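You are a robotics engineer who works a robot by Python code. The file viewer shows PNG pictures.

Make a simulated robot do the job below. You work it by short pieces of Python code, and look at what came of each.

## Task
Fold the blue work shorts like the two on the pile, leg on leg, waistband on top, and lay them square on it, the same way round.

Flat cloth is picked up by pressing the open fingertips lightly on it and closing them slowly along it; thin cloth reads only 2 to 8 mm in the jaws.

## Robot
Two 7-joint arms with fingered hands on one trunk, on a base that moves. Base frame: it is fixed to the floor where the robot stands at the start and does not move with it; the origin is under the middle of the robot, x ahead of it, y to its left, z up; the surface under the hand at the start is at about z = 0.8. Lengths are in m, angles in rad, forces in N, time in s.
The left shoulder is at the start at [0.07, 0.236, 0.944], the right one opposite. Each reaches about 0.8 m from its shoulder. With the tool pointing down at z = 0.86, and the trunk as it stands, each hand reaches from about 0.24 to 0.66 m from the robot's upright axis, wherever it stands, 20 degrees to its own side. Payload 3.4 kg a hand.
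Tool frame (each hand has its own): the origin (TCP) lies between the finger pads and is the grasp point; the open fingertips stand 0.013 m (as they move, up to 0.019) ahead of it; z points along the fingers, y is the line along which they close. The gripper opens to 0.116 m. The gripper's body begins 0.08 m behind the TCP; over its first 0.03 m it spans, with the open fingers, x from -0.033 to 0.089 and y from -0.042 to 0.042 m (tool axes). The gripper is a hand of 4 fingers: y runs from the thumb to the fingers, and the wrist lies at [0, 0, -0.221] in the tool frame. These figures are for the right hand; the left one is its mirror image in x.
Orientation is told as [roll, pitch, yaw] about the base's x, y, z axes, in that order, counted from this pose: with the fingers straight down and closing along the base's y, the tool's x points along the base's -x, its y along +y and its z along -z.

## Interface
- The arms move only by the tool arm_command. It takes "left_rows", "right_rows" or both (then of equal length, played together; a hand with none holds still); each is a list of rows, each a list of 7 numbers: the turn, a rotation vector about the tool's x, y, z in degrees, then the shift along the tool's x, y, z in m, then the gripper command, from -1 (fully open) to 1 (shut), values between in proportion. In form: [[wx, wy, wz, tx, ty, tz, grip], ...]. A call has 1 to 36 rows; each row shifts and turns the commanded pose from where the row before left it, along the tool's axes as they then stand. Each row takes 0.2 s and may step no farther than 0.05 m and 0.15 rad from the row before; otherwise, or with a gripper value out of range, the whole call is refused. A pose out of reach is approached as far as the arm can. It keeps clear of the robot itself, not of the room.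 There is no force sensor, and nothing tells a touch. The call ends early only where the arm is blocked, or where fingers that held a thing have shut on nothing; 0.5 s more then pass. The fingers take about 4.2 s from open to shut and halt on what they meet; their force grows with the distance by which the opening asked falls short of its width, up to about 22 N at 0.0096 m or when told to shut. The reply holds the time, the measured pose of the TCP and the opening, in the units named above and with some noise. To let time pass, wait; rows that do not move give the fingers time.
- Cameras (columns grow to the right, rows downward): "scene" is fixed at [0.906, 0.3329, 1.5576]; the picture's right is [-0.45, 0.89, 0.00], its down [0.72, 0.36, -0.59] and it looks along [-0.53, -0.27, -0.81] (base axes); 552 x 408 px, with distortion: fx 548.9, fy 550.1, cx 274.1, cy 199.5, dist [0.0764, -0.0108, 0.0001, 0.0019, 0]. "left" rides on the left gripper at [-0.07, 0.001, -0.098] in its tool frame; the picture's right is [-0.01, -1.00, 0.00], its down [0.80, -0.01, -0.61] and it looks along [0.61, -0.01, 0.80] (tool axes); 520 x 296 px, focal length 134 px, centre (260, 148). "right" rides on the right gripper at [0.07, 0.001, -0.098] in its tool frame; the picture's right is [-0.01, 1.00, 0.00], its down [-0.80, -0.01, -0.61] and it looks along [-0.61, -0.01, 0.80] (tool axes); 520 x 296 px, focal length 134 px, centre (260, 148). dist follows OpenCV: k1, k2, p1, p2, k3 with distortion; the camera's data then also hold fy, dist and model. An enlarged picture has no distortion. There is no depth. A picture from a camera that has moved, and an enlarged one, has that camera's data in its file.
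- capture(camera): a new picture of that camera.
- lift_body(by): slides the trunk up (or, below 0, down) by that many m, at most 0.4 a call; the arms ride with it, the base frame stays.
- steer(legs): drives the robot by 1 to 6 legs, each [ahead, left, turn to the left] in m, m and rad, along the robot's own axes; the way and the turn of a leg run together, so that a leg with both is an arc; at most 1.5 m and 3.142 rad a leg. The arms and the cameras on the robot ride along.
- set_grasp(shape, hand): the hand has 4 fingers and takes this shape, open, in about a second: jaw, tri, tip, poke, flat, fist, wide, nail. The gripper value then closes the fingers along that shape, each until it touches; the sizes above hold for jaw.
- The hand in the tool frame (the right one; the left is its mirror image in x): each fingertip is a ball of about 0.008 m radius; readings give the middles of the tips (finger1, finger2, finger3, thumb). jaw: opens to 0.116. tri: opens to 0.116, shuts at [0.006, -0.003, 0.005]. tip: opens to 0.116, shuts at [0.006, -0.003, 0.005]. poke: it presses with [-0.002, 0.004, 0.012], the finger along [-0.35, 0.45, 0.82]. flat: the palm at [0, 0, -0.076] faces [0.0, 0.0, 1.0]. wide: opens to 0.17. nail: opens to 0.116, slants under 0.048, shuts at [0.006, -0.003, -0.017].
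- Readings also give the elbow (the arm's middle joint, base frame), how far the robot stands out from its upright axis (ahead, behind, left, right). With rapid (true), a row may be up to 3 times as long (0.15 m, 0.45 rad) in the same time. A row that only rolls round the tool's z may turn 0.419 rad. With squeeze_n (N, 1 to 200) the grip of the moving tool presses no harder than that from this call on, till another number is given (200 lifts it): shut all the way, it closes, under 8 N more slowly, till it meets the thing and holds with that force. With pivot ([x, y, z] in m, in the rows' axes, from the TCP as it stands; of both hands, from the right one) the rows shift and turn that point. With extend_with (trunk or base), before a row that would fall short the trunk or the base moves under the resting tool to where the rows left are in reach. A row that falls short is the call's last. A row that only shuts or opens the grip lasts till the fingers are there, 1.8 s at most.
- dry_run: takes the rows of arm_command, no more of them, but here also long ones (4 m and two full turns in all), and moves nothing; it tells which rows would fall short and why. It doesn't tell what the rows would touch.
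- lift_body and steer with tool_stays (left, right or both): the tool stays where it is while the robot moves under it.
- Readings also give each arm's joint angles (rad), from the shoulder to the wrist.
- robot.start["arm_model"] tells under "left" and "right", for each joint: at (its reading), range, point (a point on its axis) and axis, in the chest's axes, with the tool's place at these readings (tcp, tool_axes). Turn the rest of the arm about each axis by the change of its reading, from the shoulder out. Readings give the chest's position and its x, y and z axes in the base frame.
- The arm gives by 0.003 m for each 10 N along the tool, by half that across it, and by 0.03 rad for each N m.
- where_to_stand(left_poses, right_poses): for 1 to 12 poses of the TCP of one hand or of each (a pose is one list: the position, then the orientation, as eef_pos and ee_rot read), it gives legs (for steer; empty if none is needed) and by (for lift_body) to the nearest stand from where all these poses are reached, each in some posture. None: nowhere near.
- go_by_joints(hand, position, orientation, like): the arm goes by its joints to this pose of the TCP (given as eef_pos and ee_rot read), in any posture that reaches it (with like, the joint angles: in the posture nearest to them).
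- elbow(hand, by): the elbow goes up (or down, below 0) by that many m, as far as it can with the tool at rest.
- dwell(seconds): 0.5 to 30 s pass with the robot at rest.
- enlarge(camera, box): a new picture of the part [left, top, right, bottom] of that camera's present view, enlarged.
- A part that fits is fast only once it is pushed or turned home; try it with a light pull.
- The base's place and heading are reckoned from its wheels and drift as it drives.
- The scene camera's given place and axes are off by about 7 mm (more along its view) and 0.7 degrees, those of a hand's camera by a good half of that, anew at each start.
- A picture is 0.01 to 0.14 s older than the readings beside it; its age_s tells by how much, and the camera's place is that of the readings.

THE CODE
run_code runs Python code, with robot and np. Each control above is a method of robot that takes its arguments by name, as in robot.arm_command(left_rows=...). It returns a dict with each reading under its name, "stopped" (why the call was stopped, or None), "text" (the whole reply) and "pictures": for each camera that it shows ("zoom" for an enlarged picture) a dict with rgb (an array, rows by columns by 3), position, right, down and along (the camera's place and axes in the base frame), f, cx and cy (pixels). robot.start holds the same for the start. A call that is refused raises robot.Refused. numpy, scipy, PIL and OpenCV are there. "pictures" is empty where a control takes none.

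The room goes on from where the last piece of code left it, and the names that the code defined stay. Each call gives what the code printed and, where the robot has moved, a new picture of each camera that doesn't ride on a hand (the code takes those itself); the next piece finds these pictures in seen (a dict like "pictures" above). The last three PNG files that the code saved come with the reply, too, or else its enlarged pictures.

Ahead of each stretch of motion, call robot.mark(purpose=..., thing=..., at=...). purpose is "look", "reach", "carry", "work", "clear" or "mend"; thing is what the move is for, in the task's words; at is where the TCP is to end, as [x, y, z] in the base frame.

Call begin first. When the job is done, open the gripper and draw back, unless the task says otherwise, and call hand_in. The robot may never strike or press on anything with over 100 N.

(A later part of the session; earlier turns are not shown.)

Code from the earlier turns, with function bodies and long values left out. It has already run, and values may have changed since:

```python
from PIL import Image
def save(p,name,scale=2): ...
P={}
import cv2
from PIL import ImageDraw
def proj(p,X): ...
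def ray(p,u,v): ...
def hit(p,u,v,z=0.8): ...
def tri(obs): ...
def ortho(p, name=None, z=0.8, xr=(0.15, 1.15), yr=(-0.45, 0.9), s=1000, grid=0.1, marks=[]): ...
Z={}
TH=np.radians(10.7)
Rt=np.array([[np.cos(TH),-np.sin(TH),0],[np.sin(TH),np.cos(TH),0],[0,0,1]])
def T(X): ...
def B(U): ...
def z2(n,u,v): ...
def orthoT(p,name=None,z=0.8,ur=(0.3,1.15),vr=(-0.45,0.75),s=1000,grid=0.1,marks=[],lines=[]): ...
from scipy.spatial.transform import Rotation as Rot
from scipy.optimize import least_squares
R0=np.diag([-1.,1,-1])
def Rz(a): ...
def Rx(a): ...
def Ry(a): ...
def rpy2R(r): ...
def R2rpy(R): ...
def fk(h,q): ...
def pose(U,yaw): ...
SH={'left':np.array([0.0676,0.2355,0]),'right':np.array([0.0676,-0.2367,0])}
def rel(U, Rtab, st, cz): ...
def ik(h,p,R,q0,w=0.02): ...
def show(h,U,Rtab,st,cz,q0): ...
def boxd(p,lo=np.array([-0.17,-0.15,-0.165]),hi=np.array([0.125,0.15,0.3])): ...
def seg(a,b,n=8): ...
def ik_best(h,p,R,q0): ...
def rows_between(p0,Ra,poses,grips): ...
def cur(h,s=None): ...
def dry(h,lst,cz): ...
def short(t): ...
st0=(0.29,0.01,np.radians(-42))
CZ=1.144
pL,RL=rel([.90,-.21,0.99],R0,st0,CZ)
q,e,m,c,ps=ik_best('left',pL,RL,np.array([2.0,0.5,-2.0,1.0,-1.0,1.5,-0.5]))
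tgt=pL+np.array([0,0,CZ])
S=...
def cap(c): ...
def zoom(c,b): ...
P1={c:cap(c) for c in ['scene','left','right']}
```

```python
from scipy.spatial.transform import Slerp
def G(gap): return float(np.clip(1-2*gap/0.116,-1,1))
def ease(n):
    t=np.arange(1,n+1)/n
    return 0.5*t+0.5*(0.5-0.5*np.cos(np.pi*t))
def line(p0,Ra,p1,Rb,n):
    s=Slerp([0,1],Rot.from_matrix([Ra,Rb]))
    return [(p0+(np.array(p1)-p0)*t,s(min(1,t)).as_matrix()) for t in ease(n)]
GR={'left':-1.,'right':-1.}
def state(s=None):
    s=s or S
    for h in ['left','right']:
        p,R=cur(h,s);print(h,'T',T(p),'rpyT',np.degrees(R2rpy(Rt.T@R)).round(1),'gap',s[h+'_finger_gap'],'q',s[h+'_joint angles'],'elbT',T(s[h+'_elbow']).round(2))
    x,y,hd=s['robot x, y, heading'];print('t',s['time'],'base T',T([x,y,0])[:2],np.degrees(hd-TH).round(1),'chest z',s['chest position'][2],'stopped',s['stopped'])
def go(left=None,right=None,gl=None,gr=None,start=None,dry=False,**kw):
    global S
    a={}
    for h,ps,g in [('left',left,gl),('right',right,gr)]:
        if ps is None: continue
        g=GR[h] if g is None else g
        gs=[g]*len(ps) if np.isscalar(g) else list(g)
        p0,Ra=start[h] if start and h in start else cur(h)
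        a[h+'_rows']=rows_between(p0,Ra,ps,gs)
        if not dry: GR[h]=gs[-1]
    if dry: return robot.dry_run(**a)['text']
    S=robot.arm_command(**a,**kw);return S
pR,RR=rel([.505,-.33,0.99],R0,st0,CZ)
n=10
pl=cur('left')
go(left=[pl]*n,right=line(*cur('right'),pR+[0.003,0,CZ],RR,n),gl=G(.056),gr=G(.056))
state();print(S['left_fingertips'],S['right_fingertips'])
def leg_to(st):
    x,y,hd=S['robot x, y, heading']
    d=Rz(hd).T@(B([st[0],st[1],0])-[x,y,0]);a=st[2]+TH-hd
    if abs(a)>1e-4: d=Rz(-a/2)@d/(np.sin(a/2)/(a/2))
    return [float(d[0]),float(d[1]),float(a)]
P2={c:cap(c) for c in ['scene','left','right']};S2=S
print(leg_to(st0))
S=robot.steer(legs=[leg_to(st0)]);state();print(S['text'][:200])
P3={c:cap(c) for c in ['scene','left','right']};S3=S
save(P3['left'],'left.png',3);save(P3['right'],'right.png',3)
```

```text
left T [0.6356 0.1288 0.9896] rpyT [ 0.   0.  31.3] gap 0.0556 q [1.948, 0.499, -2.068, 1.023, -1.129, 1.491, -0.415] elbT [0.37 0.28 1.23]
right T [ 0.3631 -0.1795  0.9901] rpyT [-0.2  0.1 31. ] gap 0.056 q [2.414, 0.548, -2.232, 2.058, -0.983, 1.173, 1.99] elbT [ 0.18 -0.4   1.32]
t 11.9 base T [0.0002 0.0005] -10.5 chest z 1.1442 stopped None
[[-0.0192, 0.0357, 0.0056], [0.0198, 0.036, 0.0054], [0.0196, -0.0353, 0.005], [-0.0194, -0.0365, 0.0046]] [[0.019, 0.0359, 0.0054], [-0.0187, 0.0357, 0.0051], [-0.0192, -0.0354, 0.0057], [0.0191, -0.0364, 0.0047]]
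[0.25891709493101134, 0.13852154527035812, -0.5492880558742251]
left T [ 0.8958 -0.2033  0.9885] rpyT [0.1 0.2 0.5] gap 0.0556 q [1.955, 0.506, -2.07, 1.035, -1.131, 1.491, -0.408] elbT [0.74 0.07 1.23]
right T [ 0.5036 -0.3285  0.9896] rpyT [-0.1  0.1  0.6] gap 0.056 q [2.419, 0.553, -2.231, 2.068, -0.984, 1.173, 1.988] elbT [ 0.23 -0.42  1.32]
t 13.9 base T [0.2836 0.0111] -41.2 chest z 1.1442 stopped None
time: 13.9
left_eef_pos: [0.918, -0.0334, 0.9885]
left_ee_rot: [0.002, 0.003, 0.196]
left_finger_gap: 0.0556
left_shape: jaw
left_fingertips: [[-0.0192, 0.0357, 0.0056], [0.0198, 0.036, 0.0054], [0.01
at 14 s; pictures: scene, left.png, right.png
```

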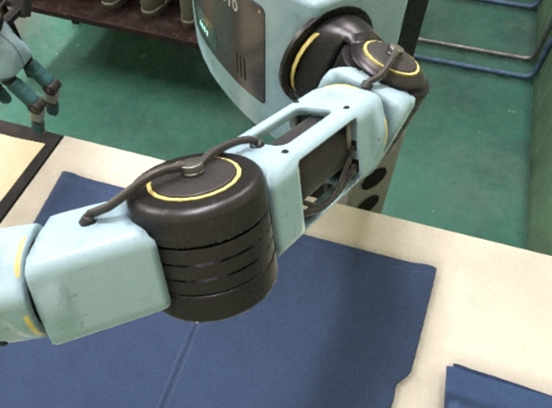

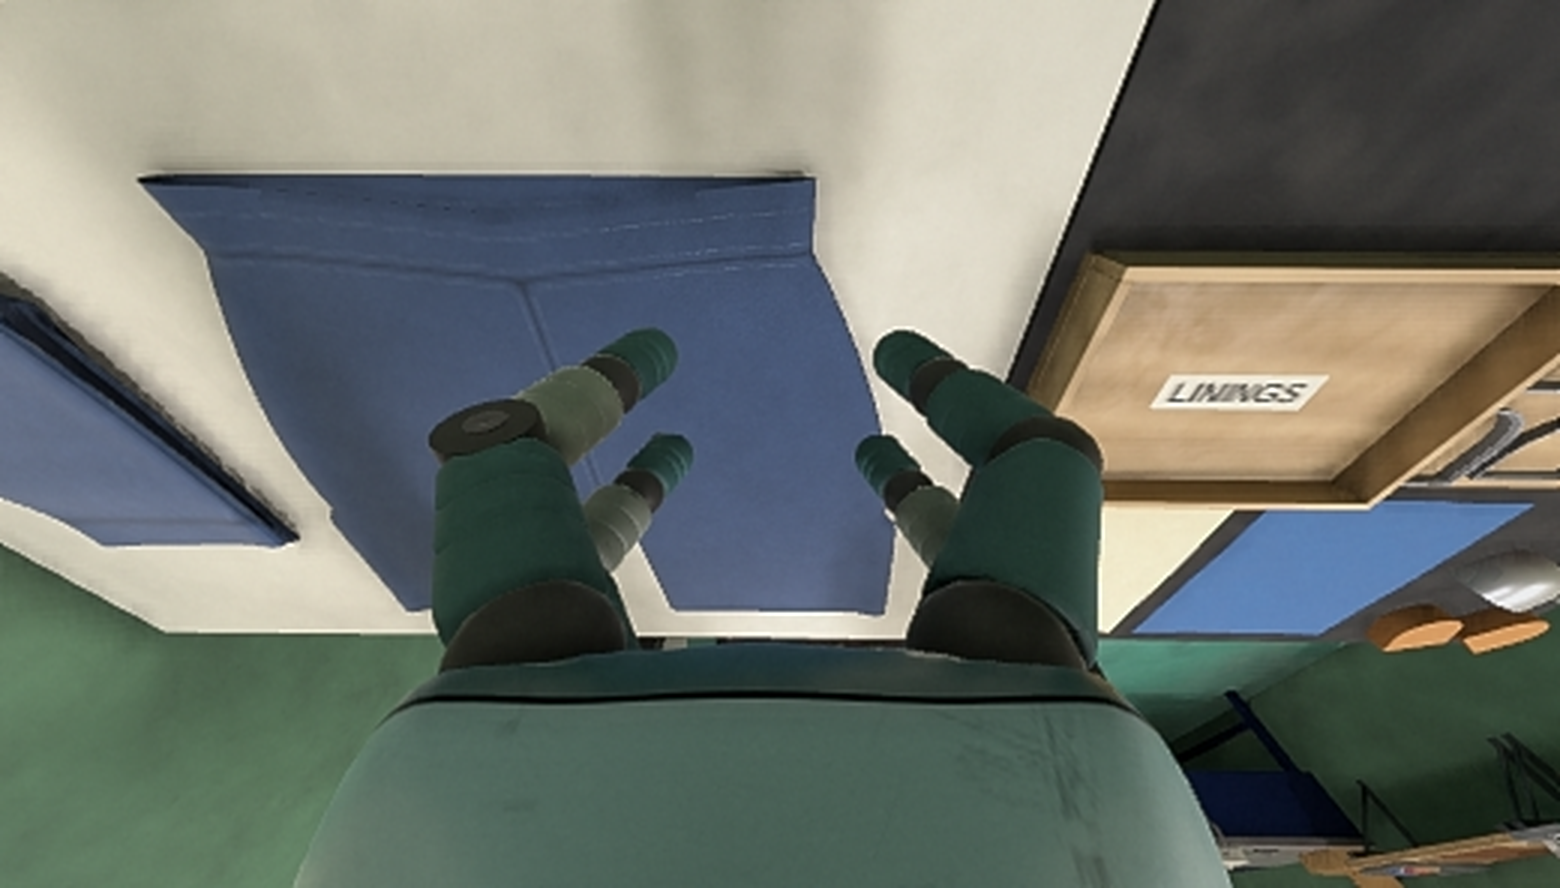

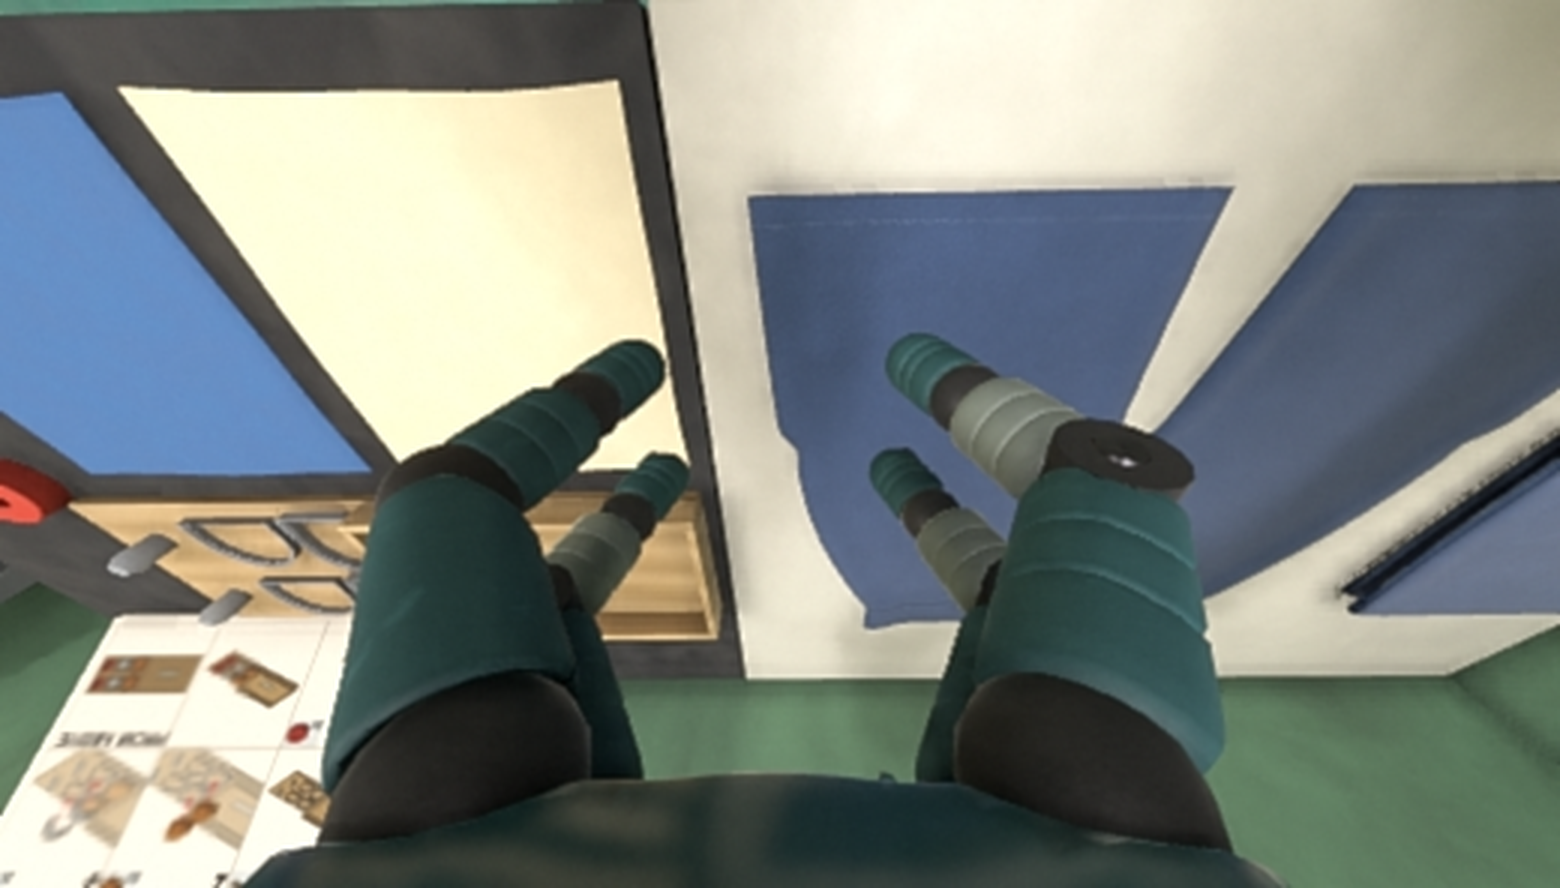

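```python
Z['l3']=zoom('left',[200,35,300,100]);save(Z['l3'],'z1.png',3)
Z['l3b']=zoom('left',[30,30,290,120]);save(Z['l3b'],'z2.png',3)
Z['r3']=zoom('right',[220,45,320,100]);save(Z['r3'],'z3.png',3)
```

```text
at 14 s; pictures: z1.png, z2.png, z3.png
```

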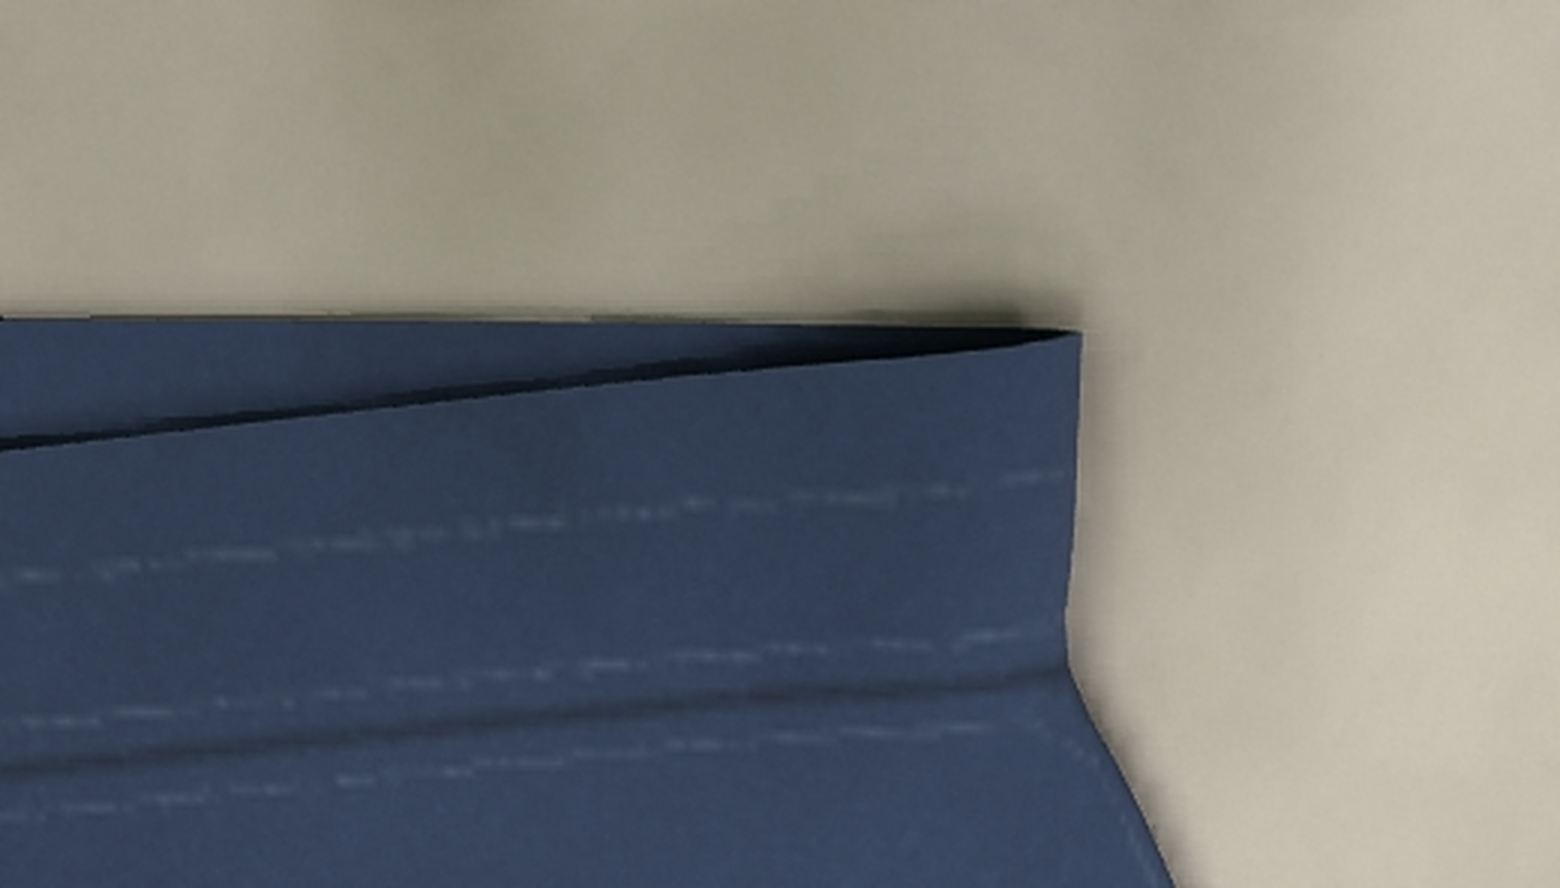

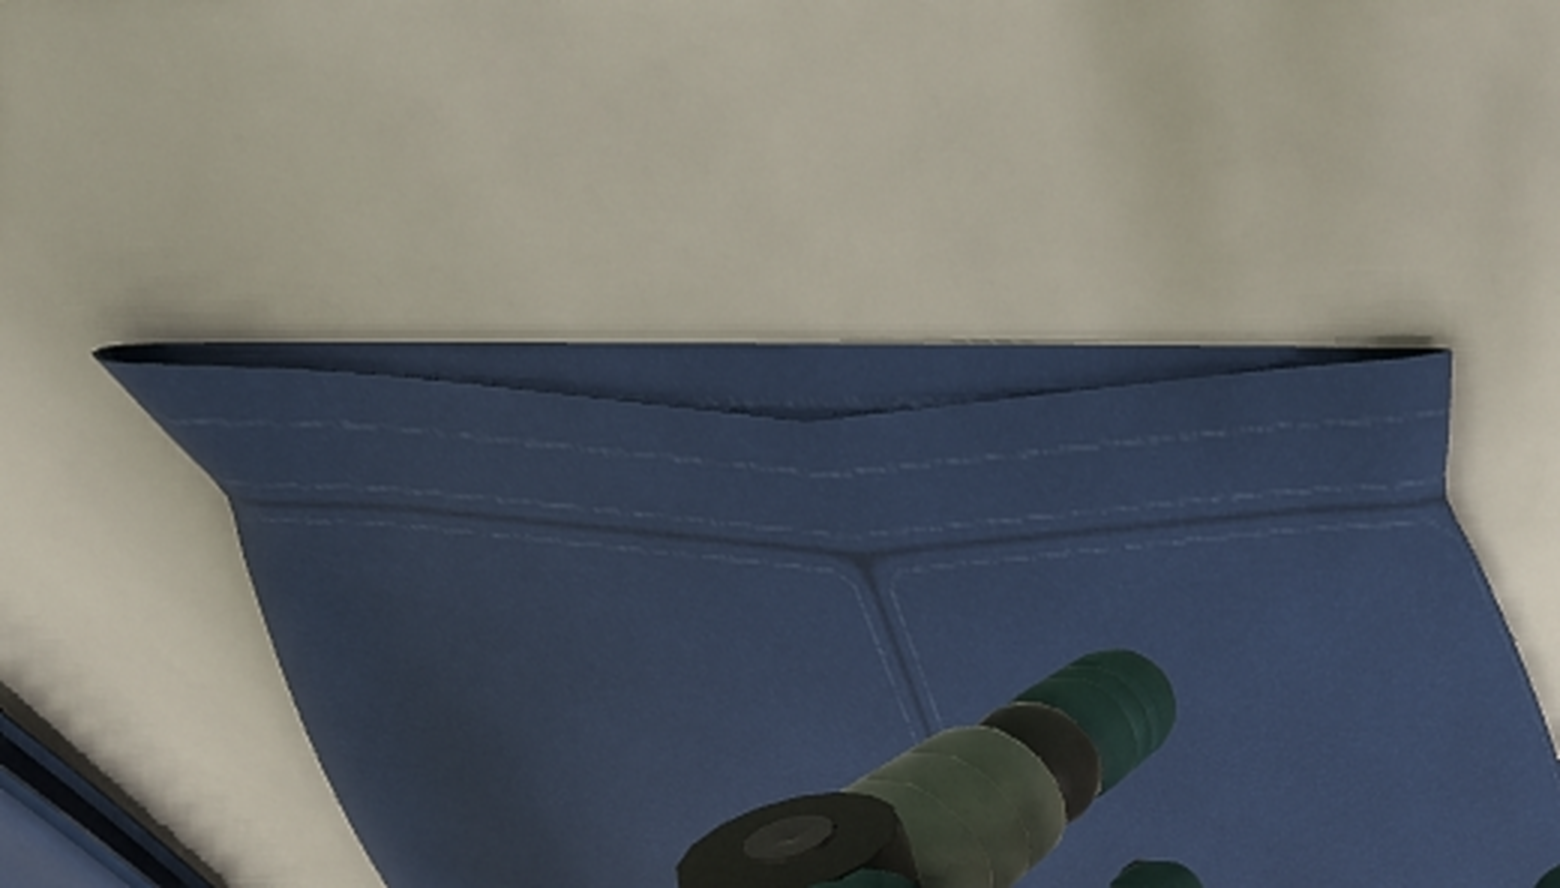

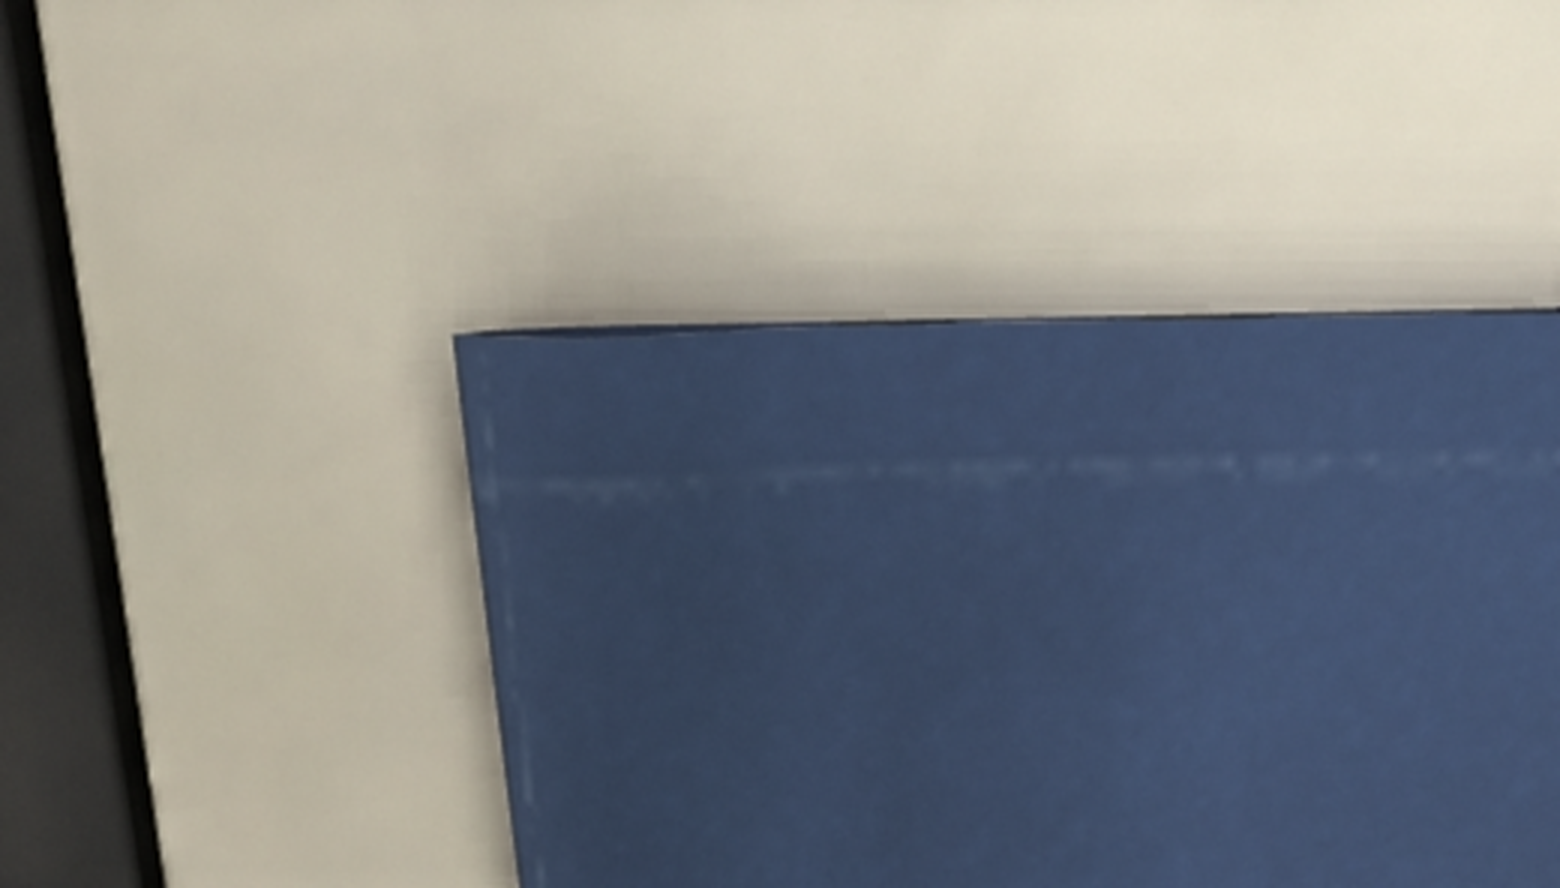

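```python
orthoT(P3['left'],'o_left.png');orthoT(P3['right'],'o_right.png')
```

```text
at 14 s; pictures: o_left.png, o_right.png
```

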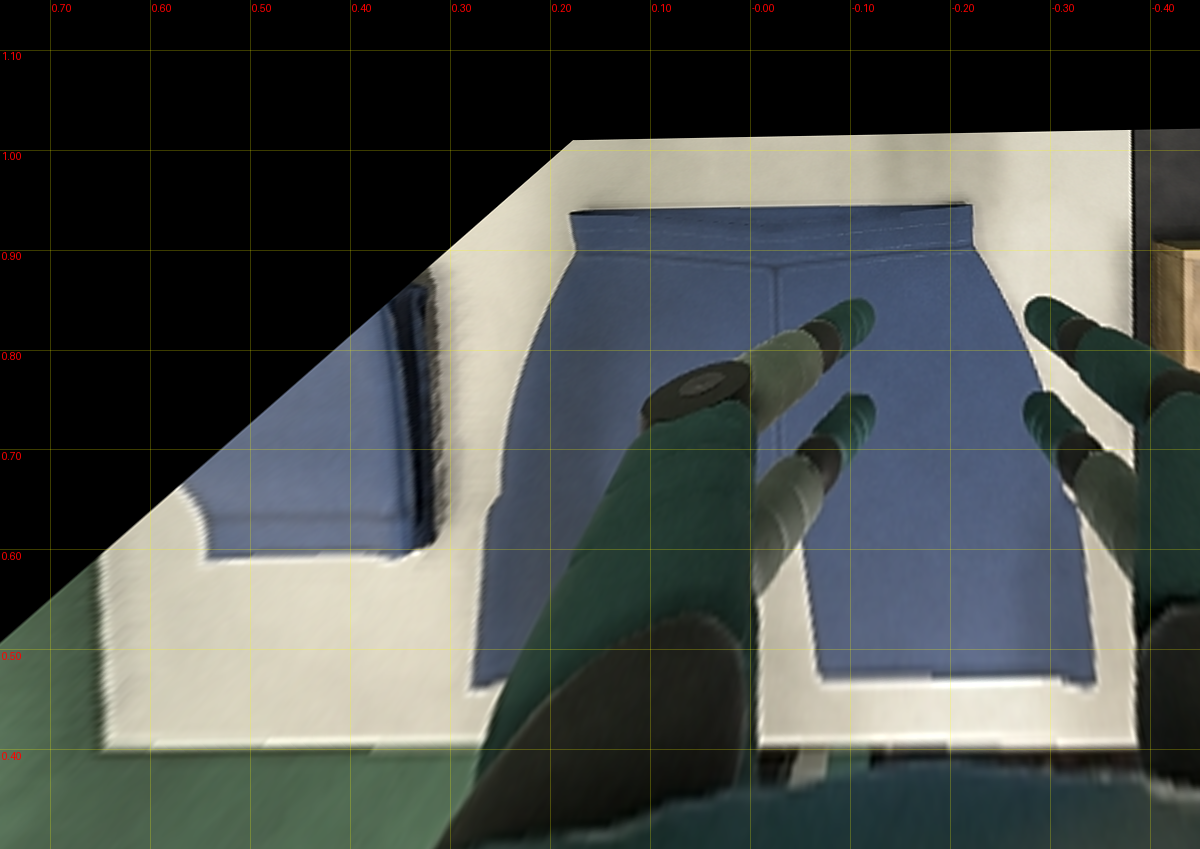

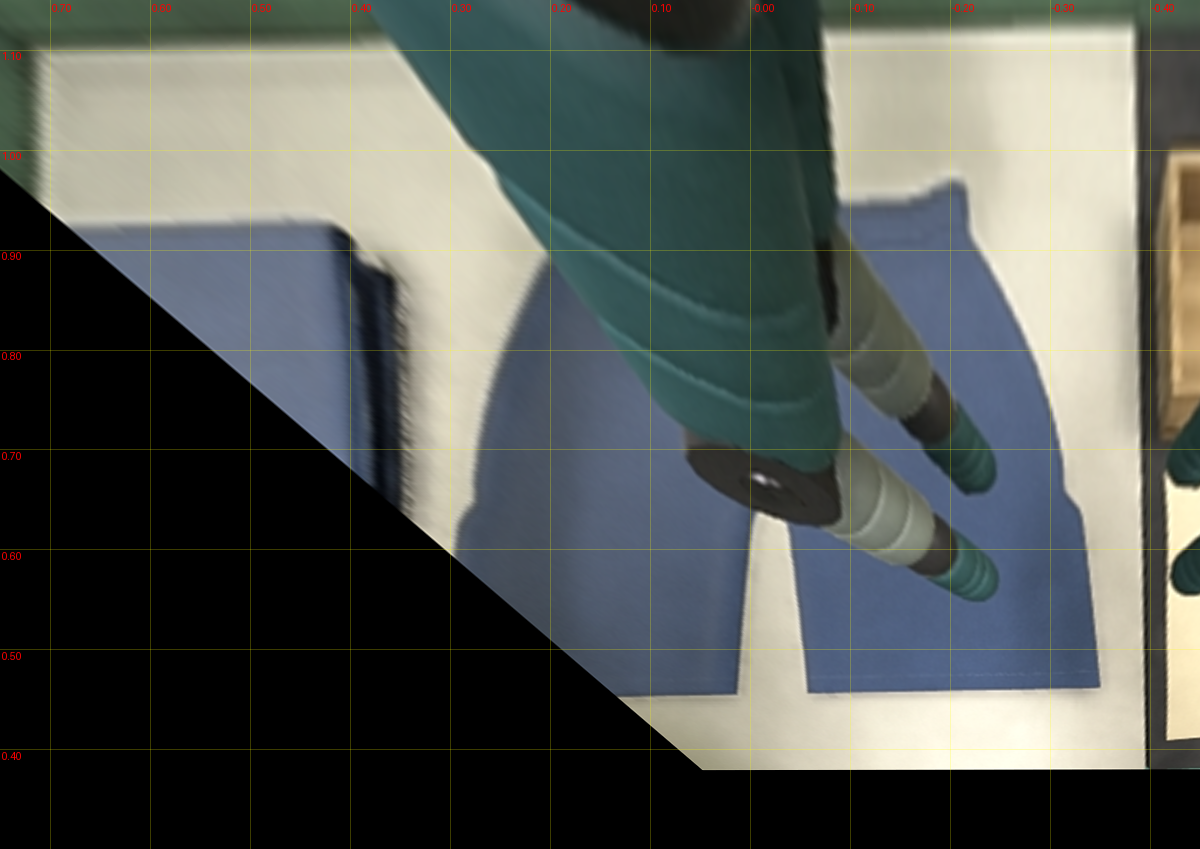

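```python
F={'hemLo':[.466,.292,.806],'hemLi':[.468,.003,.803],'hemRi':[.468,-.066,.803],'hemRo':[.467,-.353,.806],'crotch':[.658,-.031,.803],
   'wR':[.945,-.225,.81],'wL':[.94,.172,.81],'tNL':[.388,.69,.8],'tNR':[.387,-.396,.8],'tFR':[1.125,-.396,.8]}
imgs=[('s0','scene',P['scene'],0),('l0','left',P['left'],0),('r0','right',P['right'],0),('l1','left',P1['left'],0),('r1','right',P1['right'],0),('r2','right',P2['right'],0),('l3','left',P3['left'],1),('r3','right',P3['right'],1)]
obs=[];tiles=[]
for nm,c,p,g in imgs:
    gray=p['rgb'][:,:,0].astype(np.float32);H,W=gray.shape
    for k,U in F.items():
        u,v=proj(p,B(U));u=float(u);v=float(v)
        if not(7<u<W-7 and 7<v<H-7): continue
        c0=np.array([[[u,v]]],np.float32)
        c1=cv2.cornerSubPix(gray,c0.copy(),(8,8) if c=='scene' else (5,5),(-1,-1),(3,40,.01))
        c1=cv2.cornerSubPix(gray,c1.copy(),(3,3),(-1,-1),(3,40,.01))[0,0]
        t=Image.fromarray(p['rgb'].astype(np.uint8)).crop((round(u)-12,round(v)-12,round(u)+12,round(v)+12)).resize((144,144),Image.BICUBIC)
        D=ImageDraw.Draw(t);x=(c1[0]-round(u)+12.5)*6;y=(c1[1]-round(v)+12.5)*6
        D.ellipse([x-2,y-2,x+2,y+2],fill='red');D.text((2,2),'%d %s %s'%(len(obs),nm,k),fill='red')
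        obs.append((nm,c,p,g,k,float(c1[0]),float(c1[1])));tiles.append(t)
M=Image.new('RGB',(1440,144*((len(tiles)+9)//10)))
for i,t in enumerate(tiles):M.paste(t,(144*(i%10),144*(i//10)))
M.save('m.png')
# fingertips drawn where the told mounts put them
M=Image.new('RGB',(1500,1000))
for j,(h) in enumerate(['left','right']):
    z=zoom(h,[185,95,335,180]);Z['tips'+h]=z
    I=Image.fromarray(z['rgb'].astype(np.uint8)).resize((1040,592),Image.BICUBIC);D=ImageDraw.Draw(I)
    p0,R=cur(h)
    for t in S[h+'_fingertips']:
        X=p0+R@t;d=X-z['position'];d/=np.linalg.norm(d);a=np.cross(d,[0,0,1]);a/=np.linalg.norm(a);b=np.cross(d,a)
        C=X+0.008*(np.cos(np.linspace(0,6.3,40))[:,None]*a+np.sin(np.linspace(0,6.3,40))[:,None]*b)
        u,v=proj(z,C);D.line(list(zip(u*2+.5,v*2+.5)),fill='red')
    I.save('tips_%s.png'%h)
```

```text
at 14 s; pictures: m.png, tips_left.png, tips_right.png
```

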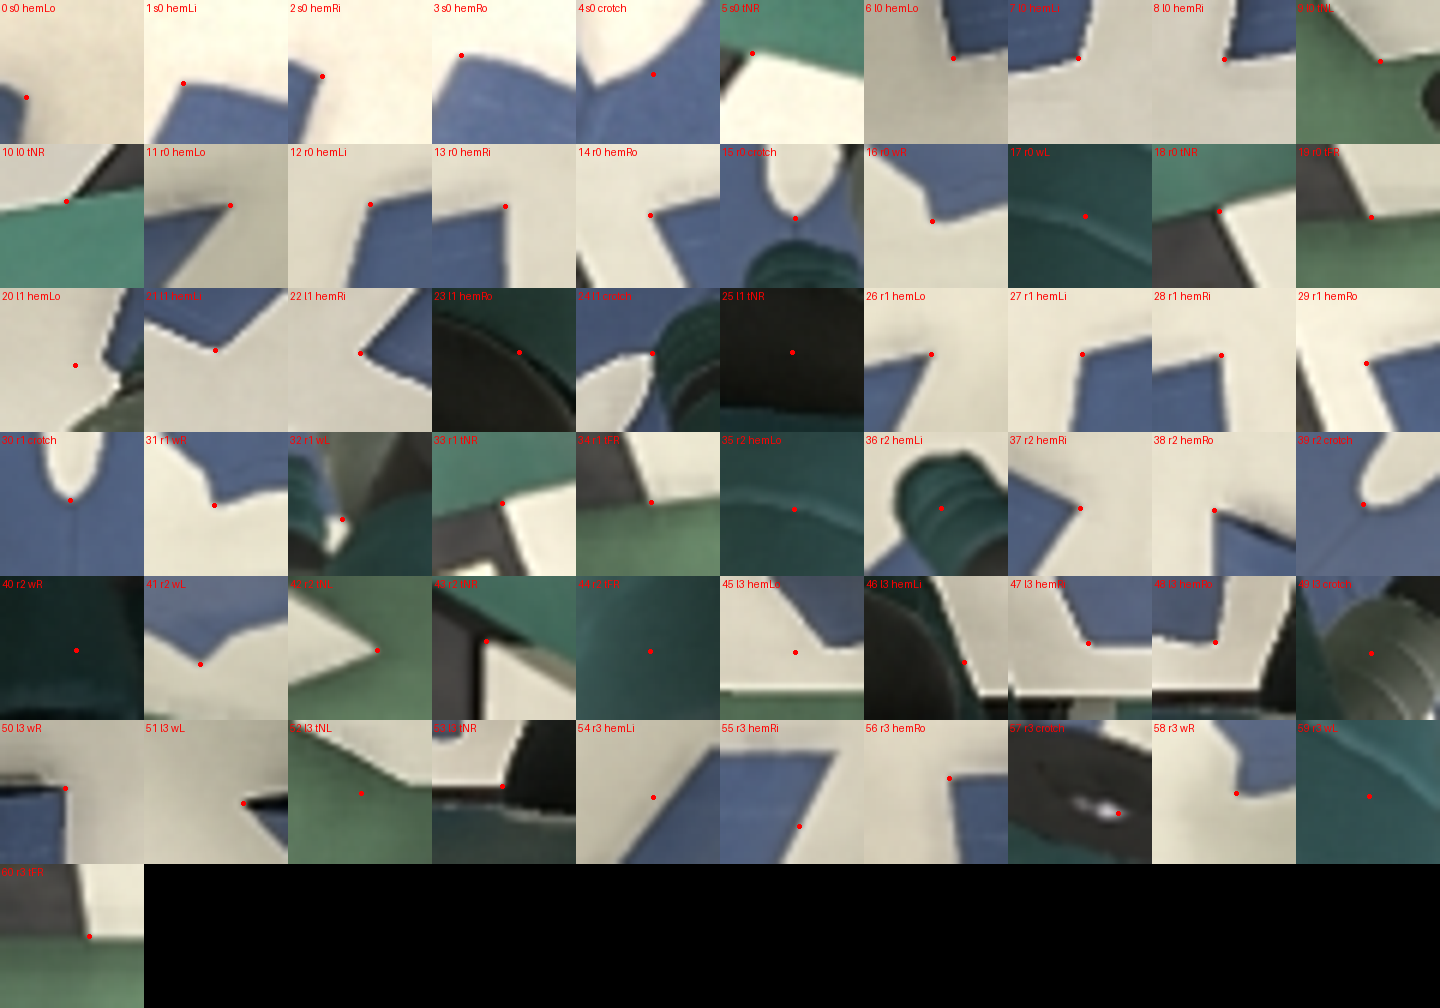

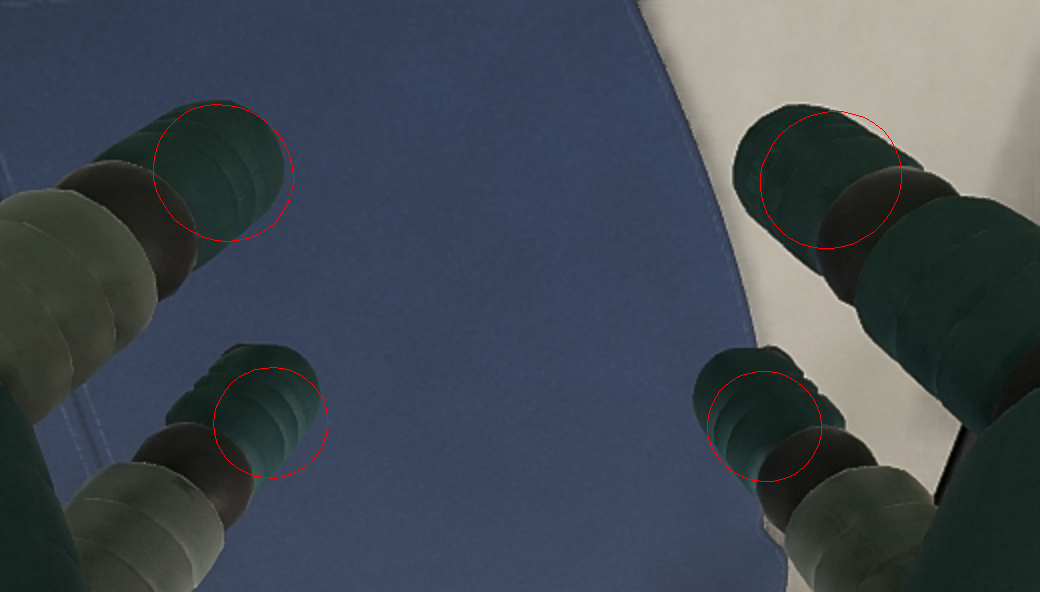

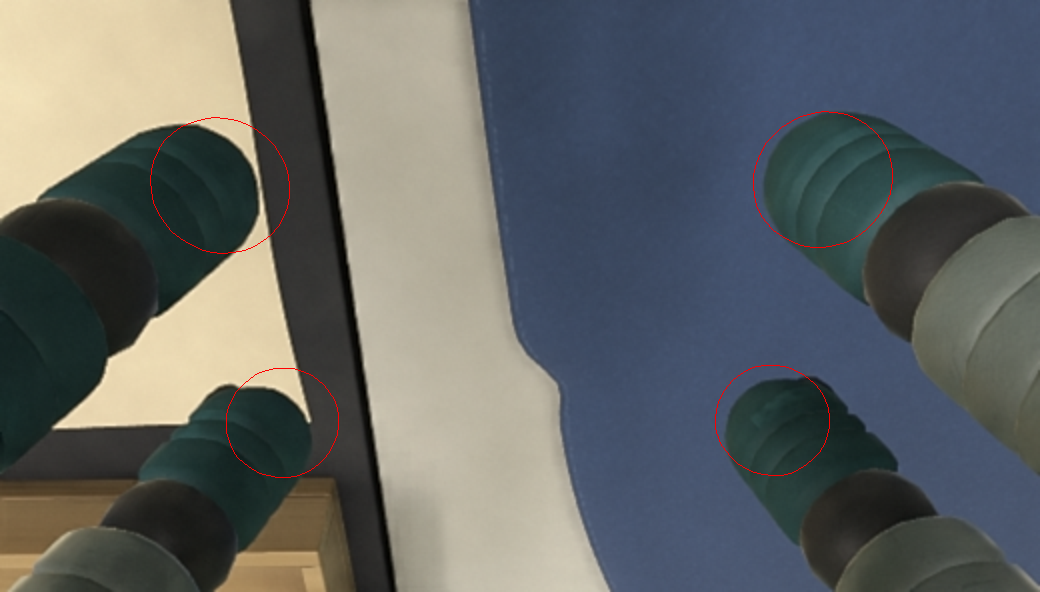

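```python
bad={4,17,20,23,24,25,32,35,36,40,44,45,46,49,52,54,55,57,59,39}
O=[o for i,o in enumerate(obs) if i not in bad]
# manual ones (tile coords -> pixel)
def fix(i,tx,ty):
    nm,c,p,g,k,_,_=obs[i];u,v=proj(p,B(F[k]));x0=144*(i%10);y0=144*(i//10)
    O.append((nm,c,p,g,k,(tx-x0)/6+round(float(u))-12.5,(ty-y0)/6+round(float(v))-12.5))
fix(4,595,88);fix(20,102,360);fix(45,830,647);fix(52,410,786);fix(54,711,746);fix(55,837,751)
tipobs={'left':[(214,168),(803,172),(262,400),(750,402)],'right':[(188,192),(834,180),(254,441),(782,434)]}
TIP={}
for h in ['left','right']:
    p0,R=cur(h);z=Z['tips'+h];L=[]
    for t in S[h+'_fingertips']:
        t=np.array([np.sign(t[0])*.019,np.sign(t[1])*.036,.0052]);X=p0+R@t;u,v=proj(z,X)
        o=min(tipobs[h],key=lambda o:np.hypot(o[0]/2-u,o[1]/2-v));L.append((X,o[0]/2-.25,o[1]/2-.25))
    TIP[h]=L
def corr(p,x):
    A=np.array([p['right'],p['down'],p['along']]).T
    q=dict(p);q['position']=p['position']+A@x[:3];A2=A@Rot.from_rotvec(x[3:6]).as_matrix()
    q['right'],q['down'],q['along']=A2.T;return q
keys=list(F);ci={'scene':0,'left':6,'right':12}
def res(x,pr=False):
    r=[];Xs=x[21:].reshape(-1,3)
    for nm,c,p,g,k,u,v in O:
        X=B(Xs[keys.index(k)])
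        if g: X=Rz(x[20])@(X-[.28,.06,0])+[.28+x[18],.06+x[19],0]
        a,b=proj(corr(p,x[ci[c]:ci[c]+6]),X);r+=[(a-u)/.6,(b-v)/.6]
        if pr and np.hypot(a-u,b-v)>1.2: print(nm,k,round(float(a-u),1),round(float(b-v),1))
    for h in TIP:
        for X,u,v in TIP[h]:
            a,b=proj(corr(Z['tips'+h],x[ci[h]:ci[h]+6]),X);r+=[(a-u)/3,(b-v)/3]
            if pr: print(h,round(float(a-u),1),round(float(b-v),1))
    r+=list(x[:3]/.006)+list(x[3:6]/.01)
    for i in (6,12): r+=list(x[i:i+3]/.003)+list(x[i+3:i+6]/.006)
    r+=[x[18]/.005,x[19]/.005,x[20]/.01]
    zt=[Xs[keys.index(k)][2] for k in ('tNL','tNR','tFR')];r+=[(zt[0]-zt[1])/.001,(zt[1]-zt[2])/.001]
    return np.array(r,float)
x0=np.r_[np.zeros(21),np.array([F[k] for k in keys]).ravel()]
s=least_squares(res,x0,loss='soft_l1',x_scale=.005);x=s.x;res(x,True)
print(x[:6],x[6:12],x[12:18],x[18:21])
C=np.sqrt(np.diag(np.linalg.inv(s.jac.T@s.jac)))
for k,X,e in zip(keys,x[21:].reshape(-1,3),C[21:].reshape(-1,3)):print(k,X,e)
CAL={c:x[ci[c]:ci[c]+6].copy() for c in ci};FW={k:X.copy() for k,X in zip(keys,x[21:].reshape(-1,3))};ODO=x[18:21].copy()
```

```text
left -0.0 -1.2
left 1.3 1.3
left 0.3 1.3
left -2.0 -1.8
right -0.1 -0.2
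right -0.5 0.8
right -0.2 0.7
right 0.5 -1.2
[ 0.0005 -0.0013  0.0171 -0.001   0.0079 -0.0124] [ 0.0025  0.001  -0.0033 -0.0098 -0.0047  0.002 ] [ 0.0017 -0.0021  0.0084 -0.0024 -0.0029  0.008 ] [-0.0072 -0.0018  0.0138]
hemLo [0.4689 0.2848 0.8052] [0.0013 0.0013 0.0018]
hemLi [0.4684 0.0021 0.8018] [0.001  0.0009 0.0014]
hemRi [ 0.4683 -0.067   0.8017] [0.0009 0.0008 0.0014]
hemRo [ 0.4672 -0.3492  0.808 ] [0.0012 0.0011 0.002 ]
crotch [ 0.6582 -0.034   0.8014] [0.0014 0.0013 0.0023]
wR [ 0.9479 -0.2323  0.8069] [0.0015 0.0017 0.0022]
wL [0.948  0.1531 0.8171] [0.0016 0.0033 0.0025]
tNL [0.3899 0.6872 0.7985] [0.0022 0.0043 0.002 ]
tNR [ 0.387  -0.3934  0.7988] [0.0011 0.0014 0.0019]
tFR [ 1.1151 -0.3968  0.7988] [0.0066 0.003  0.0021]
at 14 s; pictures: none, as the robot has not moved
```

```python
# odometry frame -> table frame:  U = OR@X + OT
_R=Rz(-ODO[2]);_t=np.array([.28,.06,0])-_R@np.array([.28+ODO[0],.06+ODO[1],0])
OR=Rt.T@_R;OT=Rt.T@_t
def W(X): return OR@np.asarray(X,float)+OT
def curT(h,s=None):
    p,R=cur(h,s);return W(p),OR@R
def baseT():
    x,y,hd=S['robot x, y, heading'];U=W([x,y,0]);return np.array([U[0],U[1],hd+np.arctan2(OR[1,0],OR[0,0])])
def fixcam(p,c):
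    q=corr(p,CAL[c]);Rr,t=(Rt.T,np.zeros(3)) if c=='scene' else (OR,OT)
    q['position']=Rr@q['position']+t
    for k in ('right','down','along'): q[k]=Rr@q[k]
    return q
def cap(c): return fixcam(robot.capture(camera=c)['pictures'][c],c)
def zoom(c,b): return fixcam(robot.enlarge(camera=c,box=[int(x) for x in b])['pictures']['zoom'],c)
def top(p,name=None,z=0.802,ur=(0.3,1.1),vr=(-0.45,0.75),s=1100,grid=0.1,marks=[],lines=[]):
    H=int((ur[1]-ur[0])*s);W_=int((vr[1]-vr[0])*s)
    xs=ur[1]-(np.arange(H)+.5)/s; ys=vr[1]-(np.arange(W_)+.5)/s
    X=np.stack(list(np.meshgrid(xs,ys,indexing='ij'))+[np.full((H,W_),z)],-1)
    u,v=proj(p,X)
    im=cv2.remap(p['rgb'].astype(np.uint8),u.astype(np.float32),v.astype(np.float32),cv2.INTER_CUBIC)
    im=(255*(im/255.)**0.75).astype(np.uint8)
    I=Image.fromarray(im);D=ImageDraw.Draw(I,'RGBA')
    if grid:
        for x in np.arange(np.ceil(ur[0]/grid)*grid,ur[1],grid):
            r=(ur[1]-x)*s;D.line([(0,r),(W_,r)],fill=(255,255,0,50));D.text((2,r),'%.2f'%x,fill=(255,0,0,255))
        for y in np.arange(np.ceil(vr[0]/grid)*grid,vr[1],grid):
            c=(vr[1]-y)*s;D.line([(c,0),(c,H)],fill=(255,255,0,50));D.text((c+2,2),'%.2f'%y,fill=(255,0,0,255))
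    for m in marks:
        c=(vr[1]-m[1])*s;r=(ur[1]-m[0])*s;D.ellipse([c-4,r-4,c+4,r+4],outline=(255,0,0,255))
    for L in lines: D.line([((vr[1]-m[1])*s,(ur[1]-m[0])*s) for m in L],fill=(255,60,60,200))
    if name:I.save(name)
    return I
def state():
    for h in ['left','right']:
        p,R=curT(h);print(h,p,'rpy',np.degrees(R2rpy(R)).round(1),'gap',S[h+'_finger_gap'],'q',S[h+'_joint angles'],'elb',W(S[h+'_elbow']).round(2))
    b=baseT();print('t',S['time'],'base',b[:2],np.degrees(b[2]).round(1),'chest z',S['chest position'][2],'stopped',S['stopped'])
def tips(h):
    p,R=curT(h);return np.array([p+R@t for t in S[h+'_fingertips']])
CMD={}
def sync():
    for h in ['left','right']: CMD[h]=curT(h)
def go(left=None,right=None,gl=None,gr=None,dry=False,**kw):
    global S
    a={};new={}
    for h,ps,g in [('left',left,gl),('right',right,gr)]:
        if ps is None: continue
        g=GR[h] if g is None else g
        gs=[g]*len(ps) if np.isscalar(g) else list(g)
        a[h+'_rows']=rows_between(*CMD[h],ps,gs);new[h]=(np.array(ps[-1][0]),ps[-1][1],gs[-1])
    if dry: return robot.dry_run(**a)['text']
    S=robot.arm_command(**a,**kw)
    for h in new: CMD[h]=new[h][:2];GR[h]=new[h][2]
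    if S['stopped']: print('STOPPED',S['text'][:400])
    return S
def Y(d): return Rz(np.radians(d))@R0
def mark(purpose,thing,U): robot.mark(purpose=purpose,thing=thing,at=[float(x) for x in OR.T@(np.array(U)-OT)])
def gsave(p,name,scale=3,g=0.75):
    q=dict(p);q['rgb']=255*(p['rgb']/255.)**g;save(q,name,scale)
sync();state()
GL=np.array([.918,-.206,.83]);GN=np.array([.498,-.321,.83])
l=line(*CMD['left'],GL,Y(0),8);r=line(*CMD['right'],GN,Y(5),8)
print(go(l+[(GL-[0,0,.02],Y(0))],r+[(GN-[0,0,.02],Y(5))],dry=True))
go(l,r);state()
P4={c:cap(c) for c in ['left','right']}
for h,U in [('left',GL),('right',GN)]:
    top(P4[h],'o_%s.png'%h,z=0.805,ur=(U[0]-.1,U[0]+.1),vr=(U[1]-.13,U[1]+.13),s=4000,grid=.02,marks=tips(h))
```

```text
left [ 0.9003 -0.2114  0.9885] rpy [ 0.1  0.2 -0.3] gap 0.0556 q [1.955, 0.506, -2.07, 1.035, -1.131, 1.491, -0.408] elb [0.75 0.06 1.23]
right [ 0.5063 -0.3312  0.9896] rpy [-0.1  0.1 -0.2] gap 0.056 q [2.419, 0.553, -2.231, 2.068, -0.984, 1.173, 1.988] elb [ 0.23 -0.42  1.32]
t 13.9 base [0.2911 0.0115] -42.0 chest z 1.1442 stopped None
every row is in reach
left fingertips at the last pose, as now bent (base frame): [[0.944, 0.015, 0.806], [0.907, 0.007, 0.806], [0.921, -0.063, 0.806], [0.959, -0.056, 0.806]]
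right fingertips at the last pose, as now bent (base frame): [[0.516, -0.191, 0.806], [0.552, -0.181, 0.806], [0.573, -0.25, 0.806], [0.536, -0.26, 0.806]]
left [ 0.9169 -0.2055  0.8311] rpy [ 0.   0.1 -0.2] gap 0.0556 q [1.641, 0.456, -2.114, 0.89, -1.183, 1.222, -0.487] elb [0.76 0.04 1.15]
right [ 0.497  -0.3201  0.8313] rpy [0.1 0.1 4.9] gap 0.056 q [1.93, 0.539, -2.243, 2.079, -1.515, 1.009, 2.166] elb [ 0.28 -0.46  1.21]
t 16.0 base [0.291  0.0115] -42.0 chest z 1.1445 stopped None
at 16 s; pictures: scene, o_left.png, o_right.png
```

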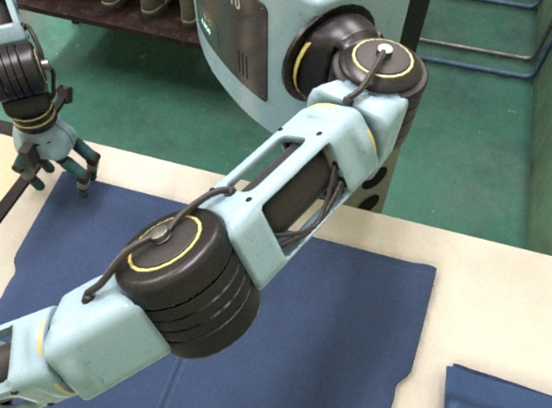

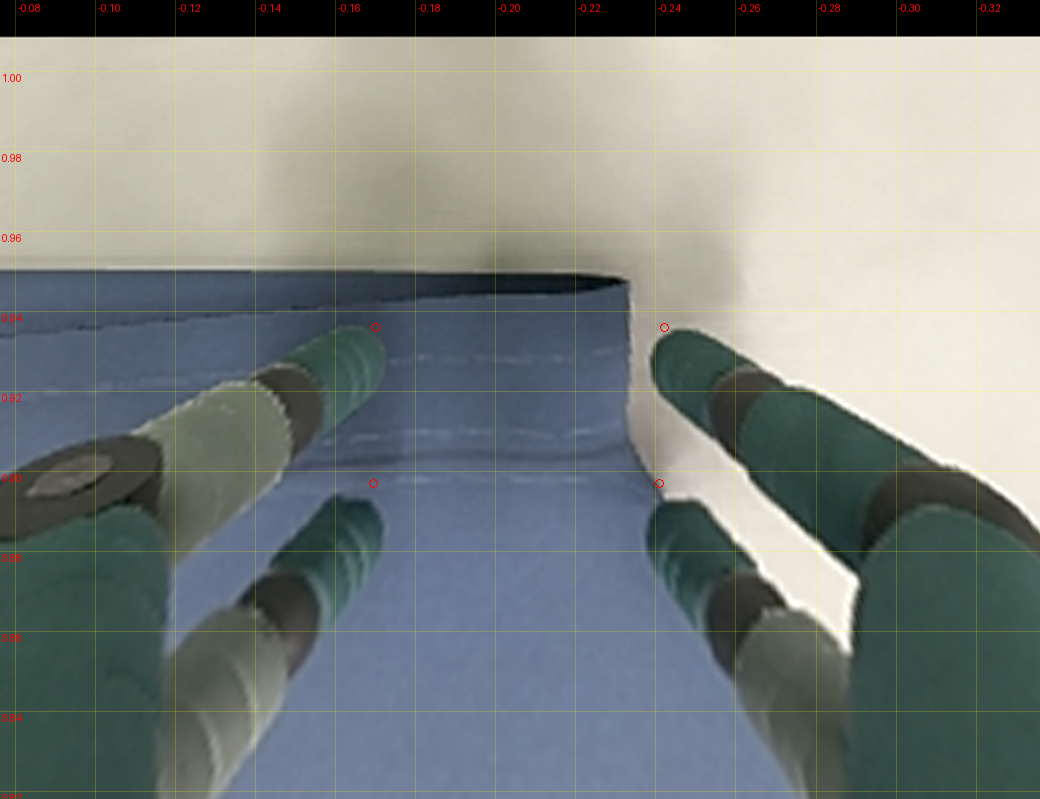

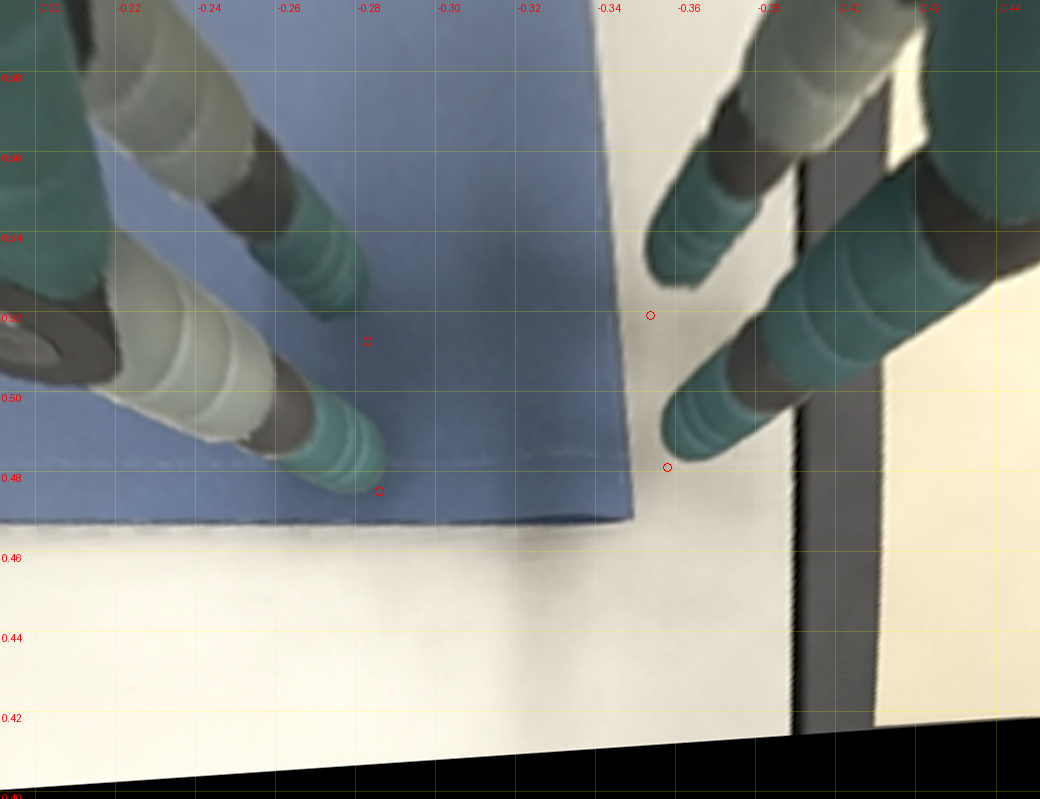

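```python
GL=np.array([.918,-.210,.8135]);GN=np.array([.501,-.323,.8135])
def rep():
    for h in ['left','right']:
        p,R=curT(h);print(h,'cmd',CMD[h][0],'dev mm',((p-CMD[h][0])*1000).round(1),'rot',np.degrees(Rot.from_matrix(R@CMD[h][1].T).as_rotvec()).round(2),'gap',S[h+'_finger_gap'],'tips',(np.array(S[h+'_fingertips'])*1000).round(1).tolist())
go(line(*CMD['left'],GL,Y(6),4),line(*CMD['right'],GN,Y(5),4));rep()
for h in ['left','right']:
    gsave(zoom(h,[170,65,350,167]),'z_%s.png'%h,2)
```

```text
left cmd [ 0.918  -0.21    0.8135] dev mm [-1.5  1.   3.1] rot [ 0.03 -0.28 -0.02] gap 0.056 tips [[-19.2, 35.7, 5.6], [19.8, 36.0, 5.4], [19.6, -35.3, 5.0], [-19.4, -36.5, 4.6]]
right cmd [ 0.501  -0.323   0.8135] dev mm [-1.7  0.7  1.7] rot [ 0.16  0.13 -0.11] gap 0.056 tips [[19.0, 35.9, 5.4], [-18.7, 35.7, 5.1], [-19.2, -35.4, 5.7], [19.1, -36.4, 4.7]]
at 17 s; pictures: scene, z_left.png, z_right.png
```

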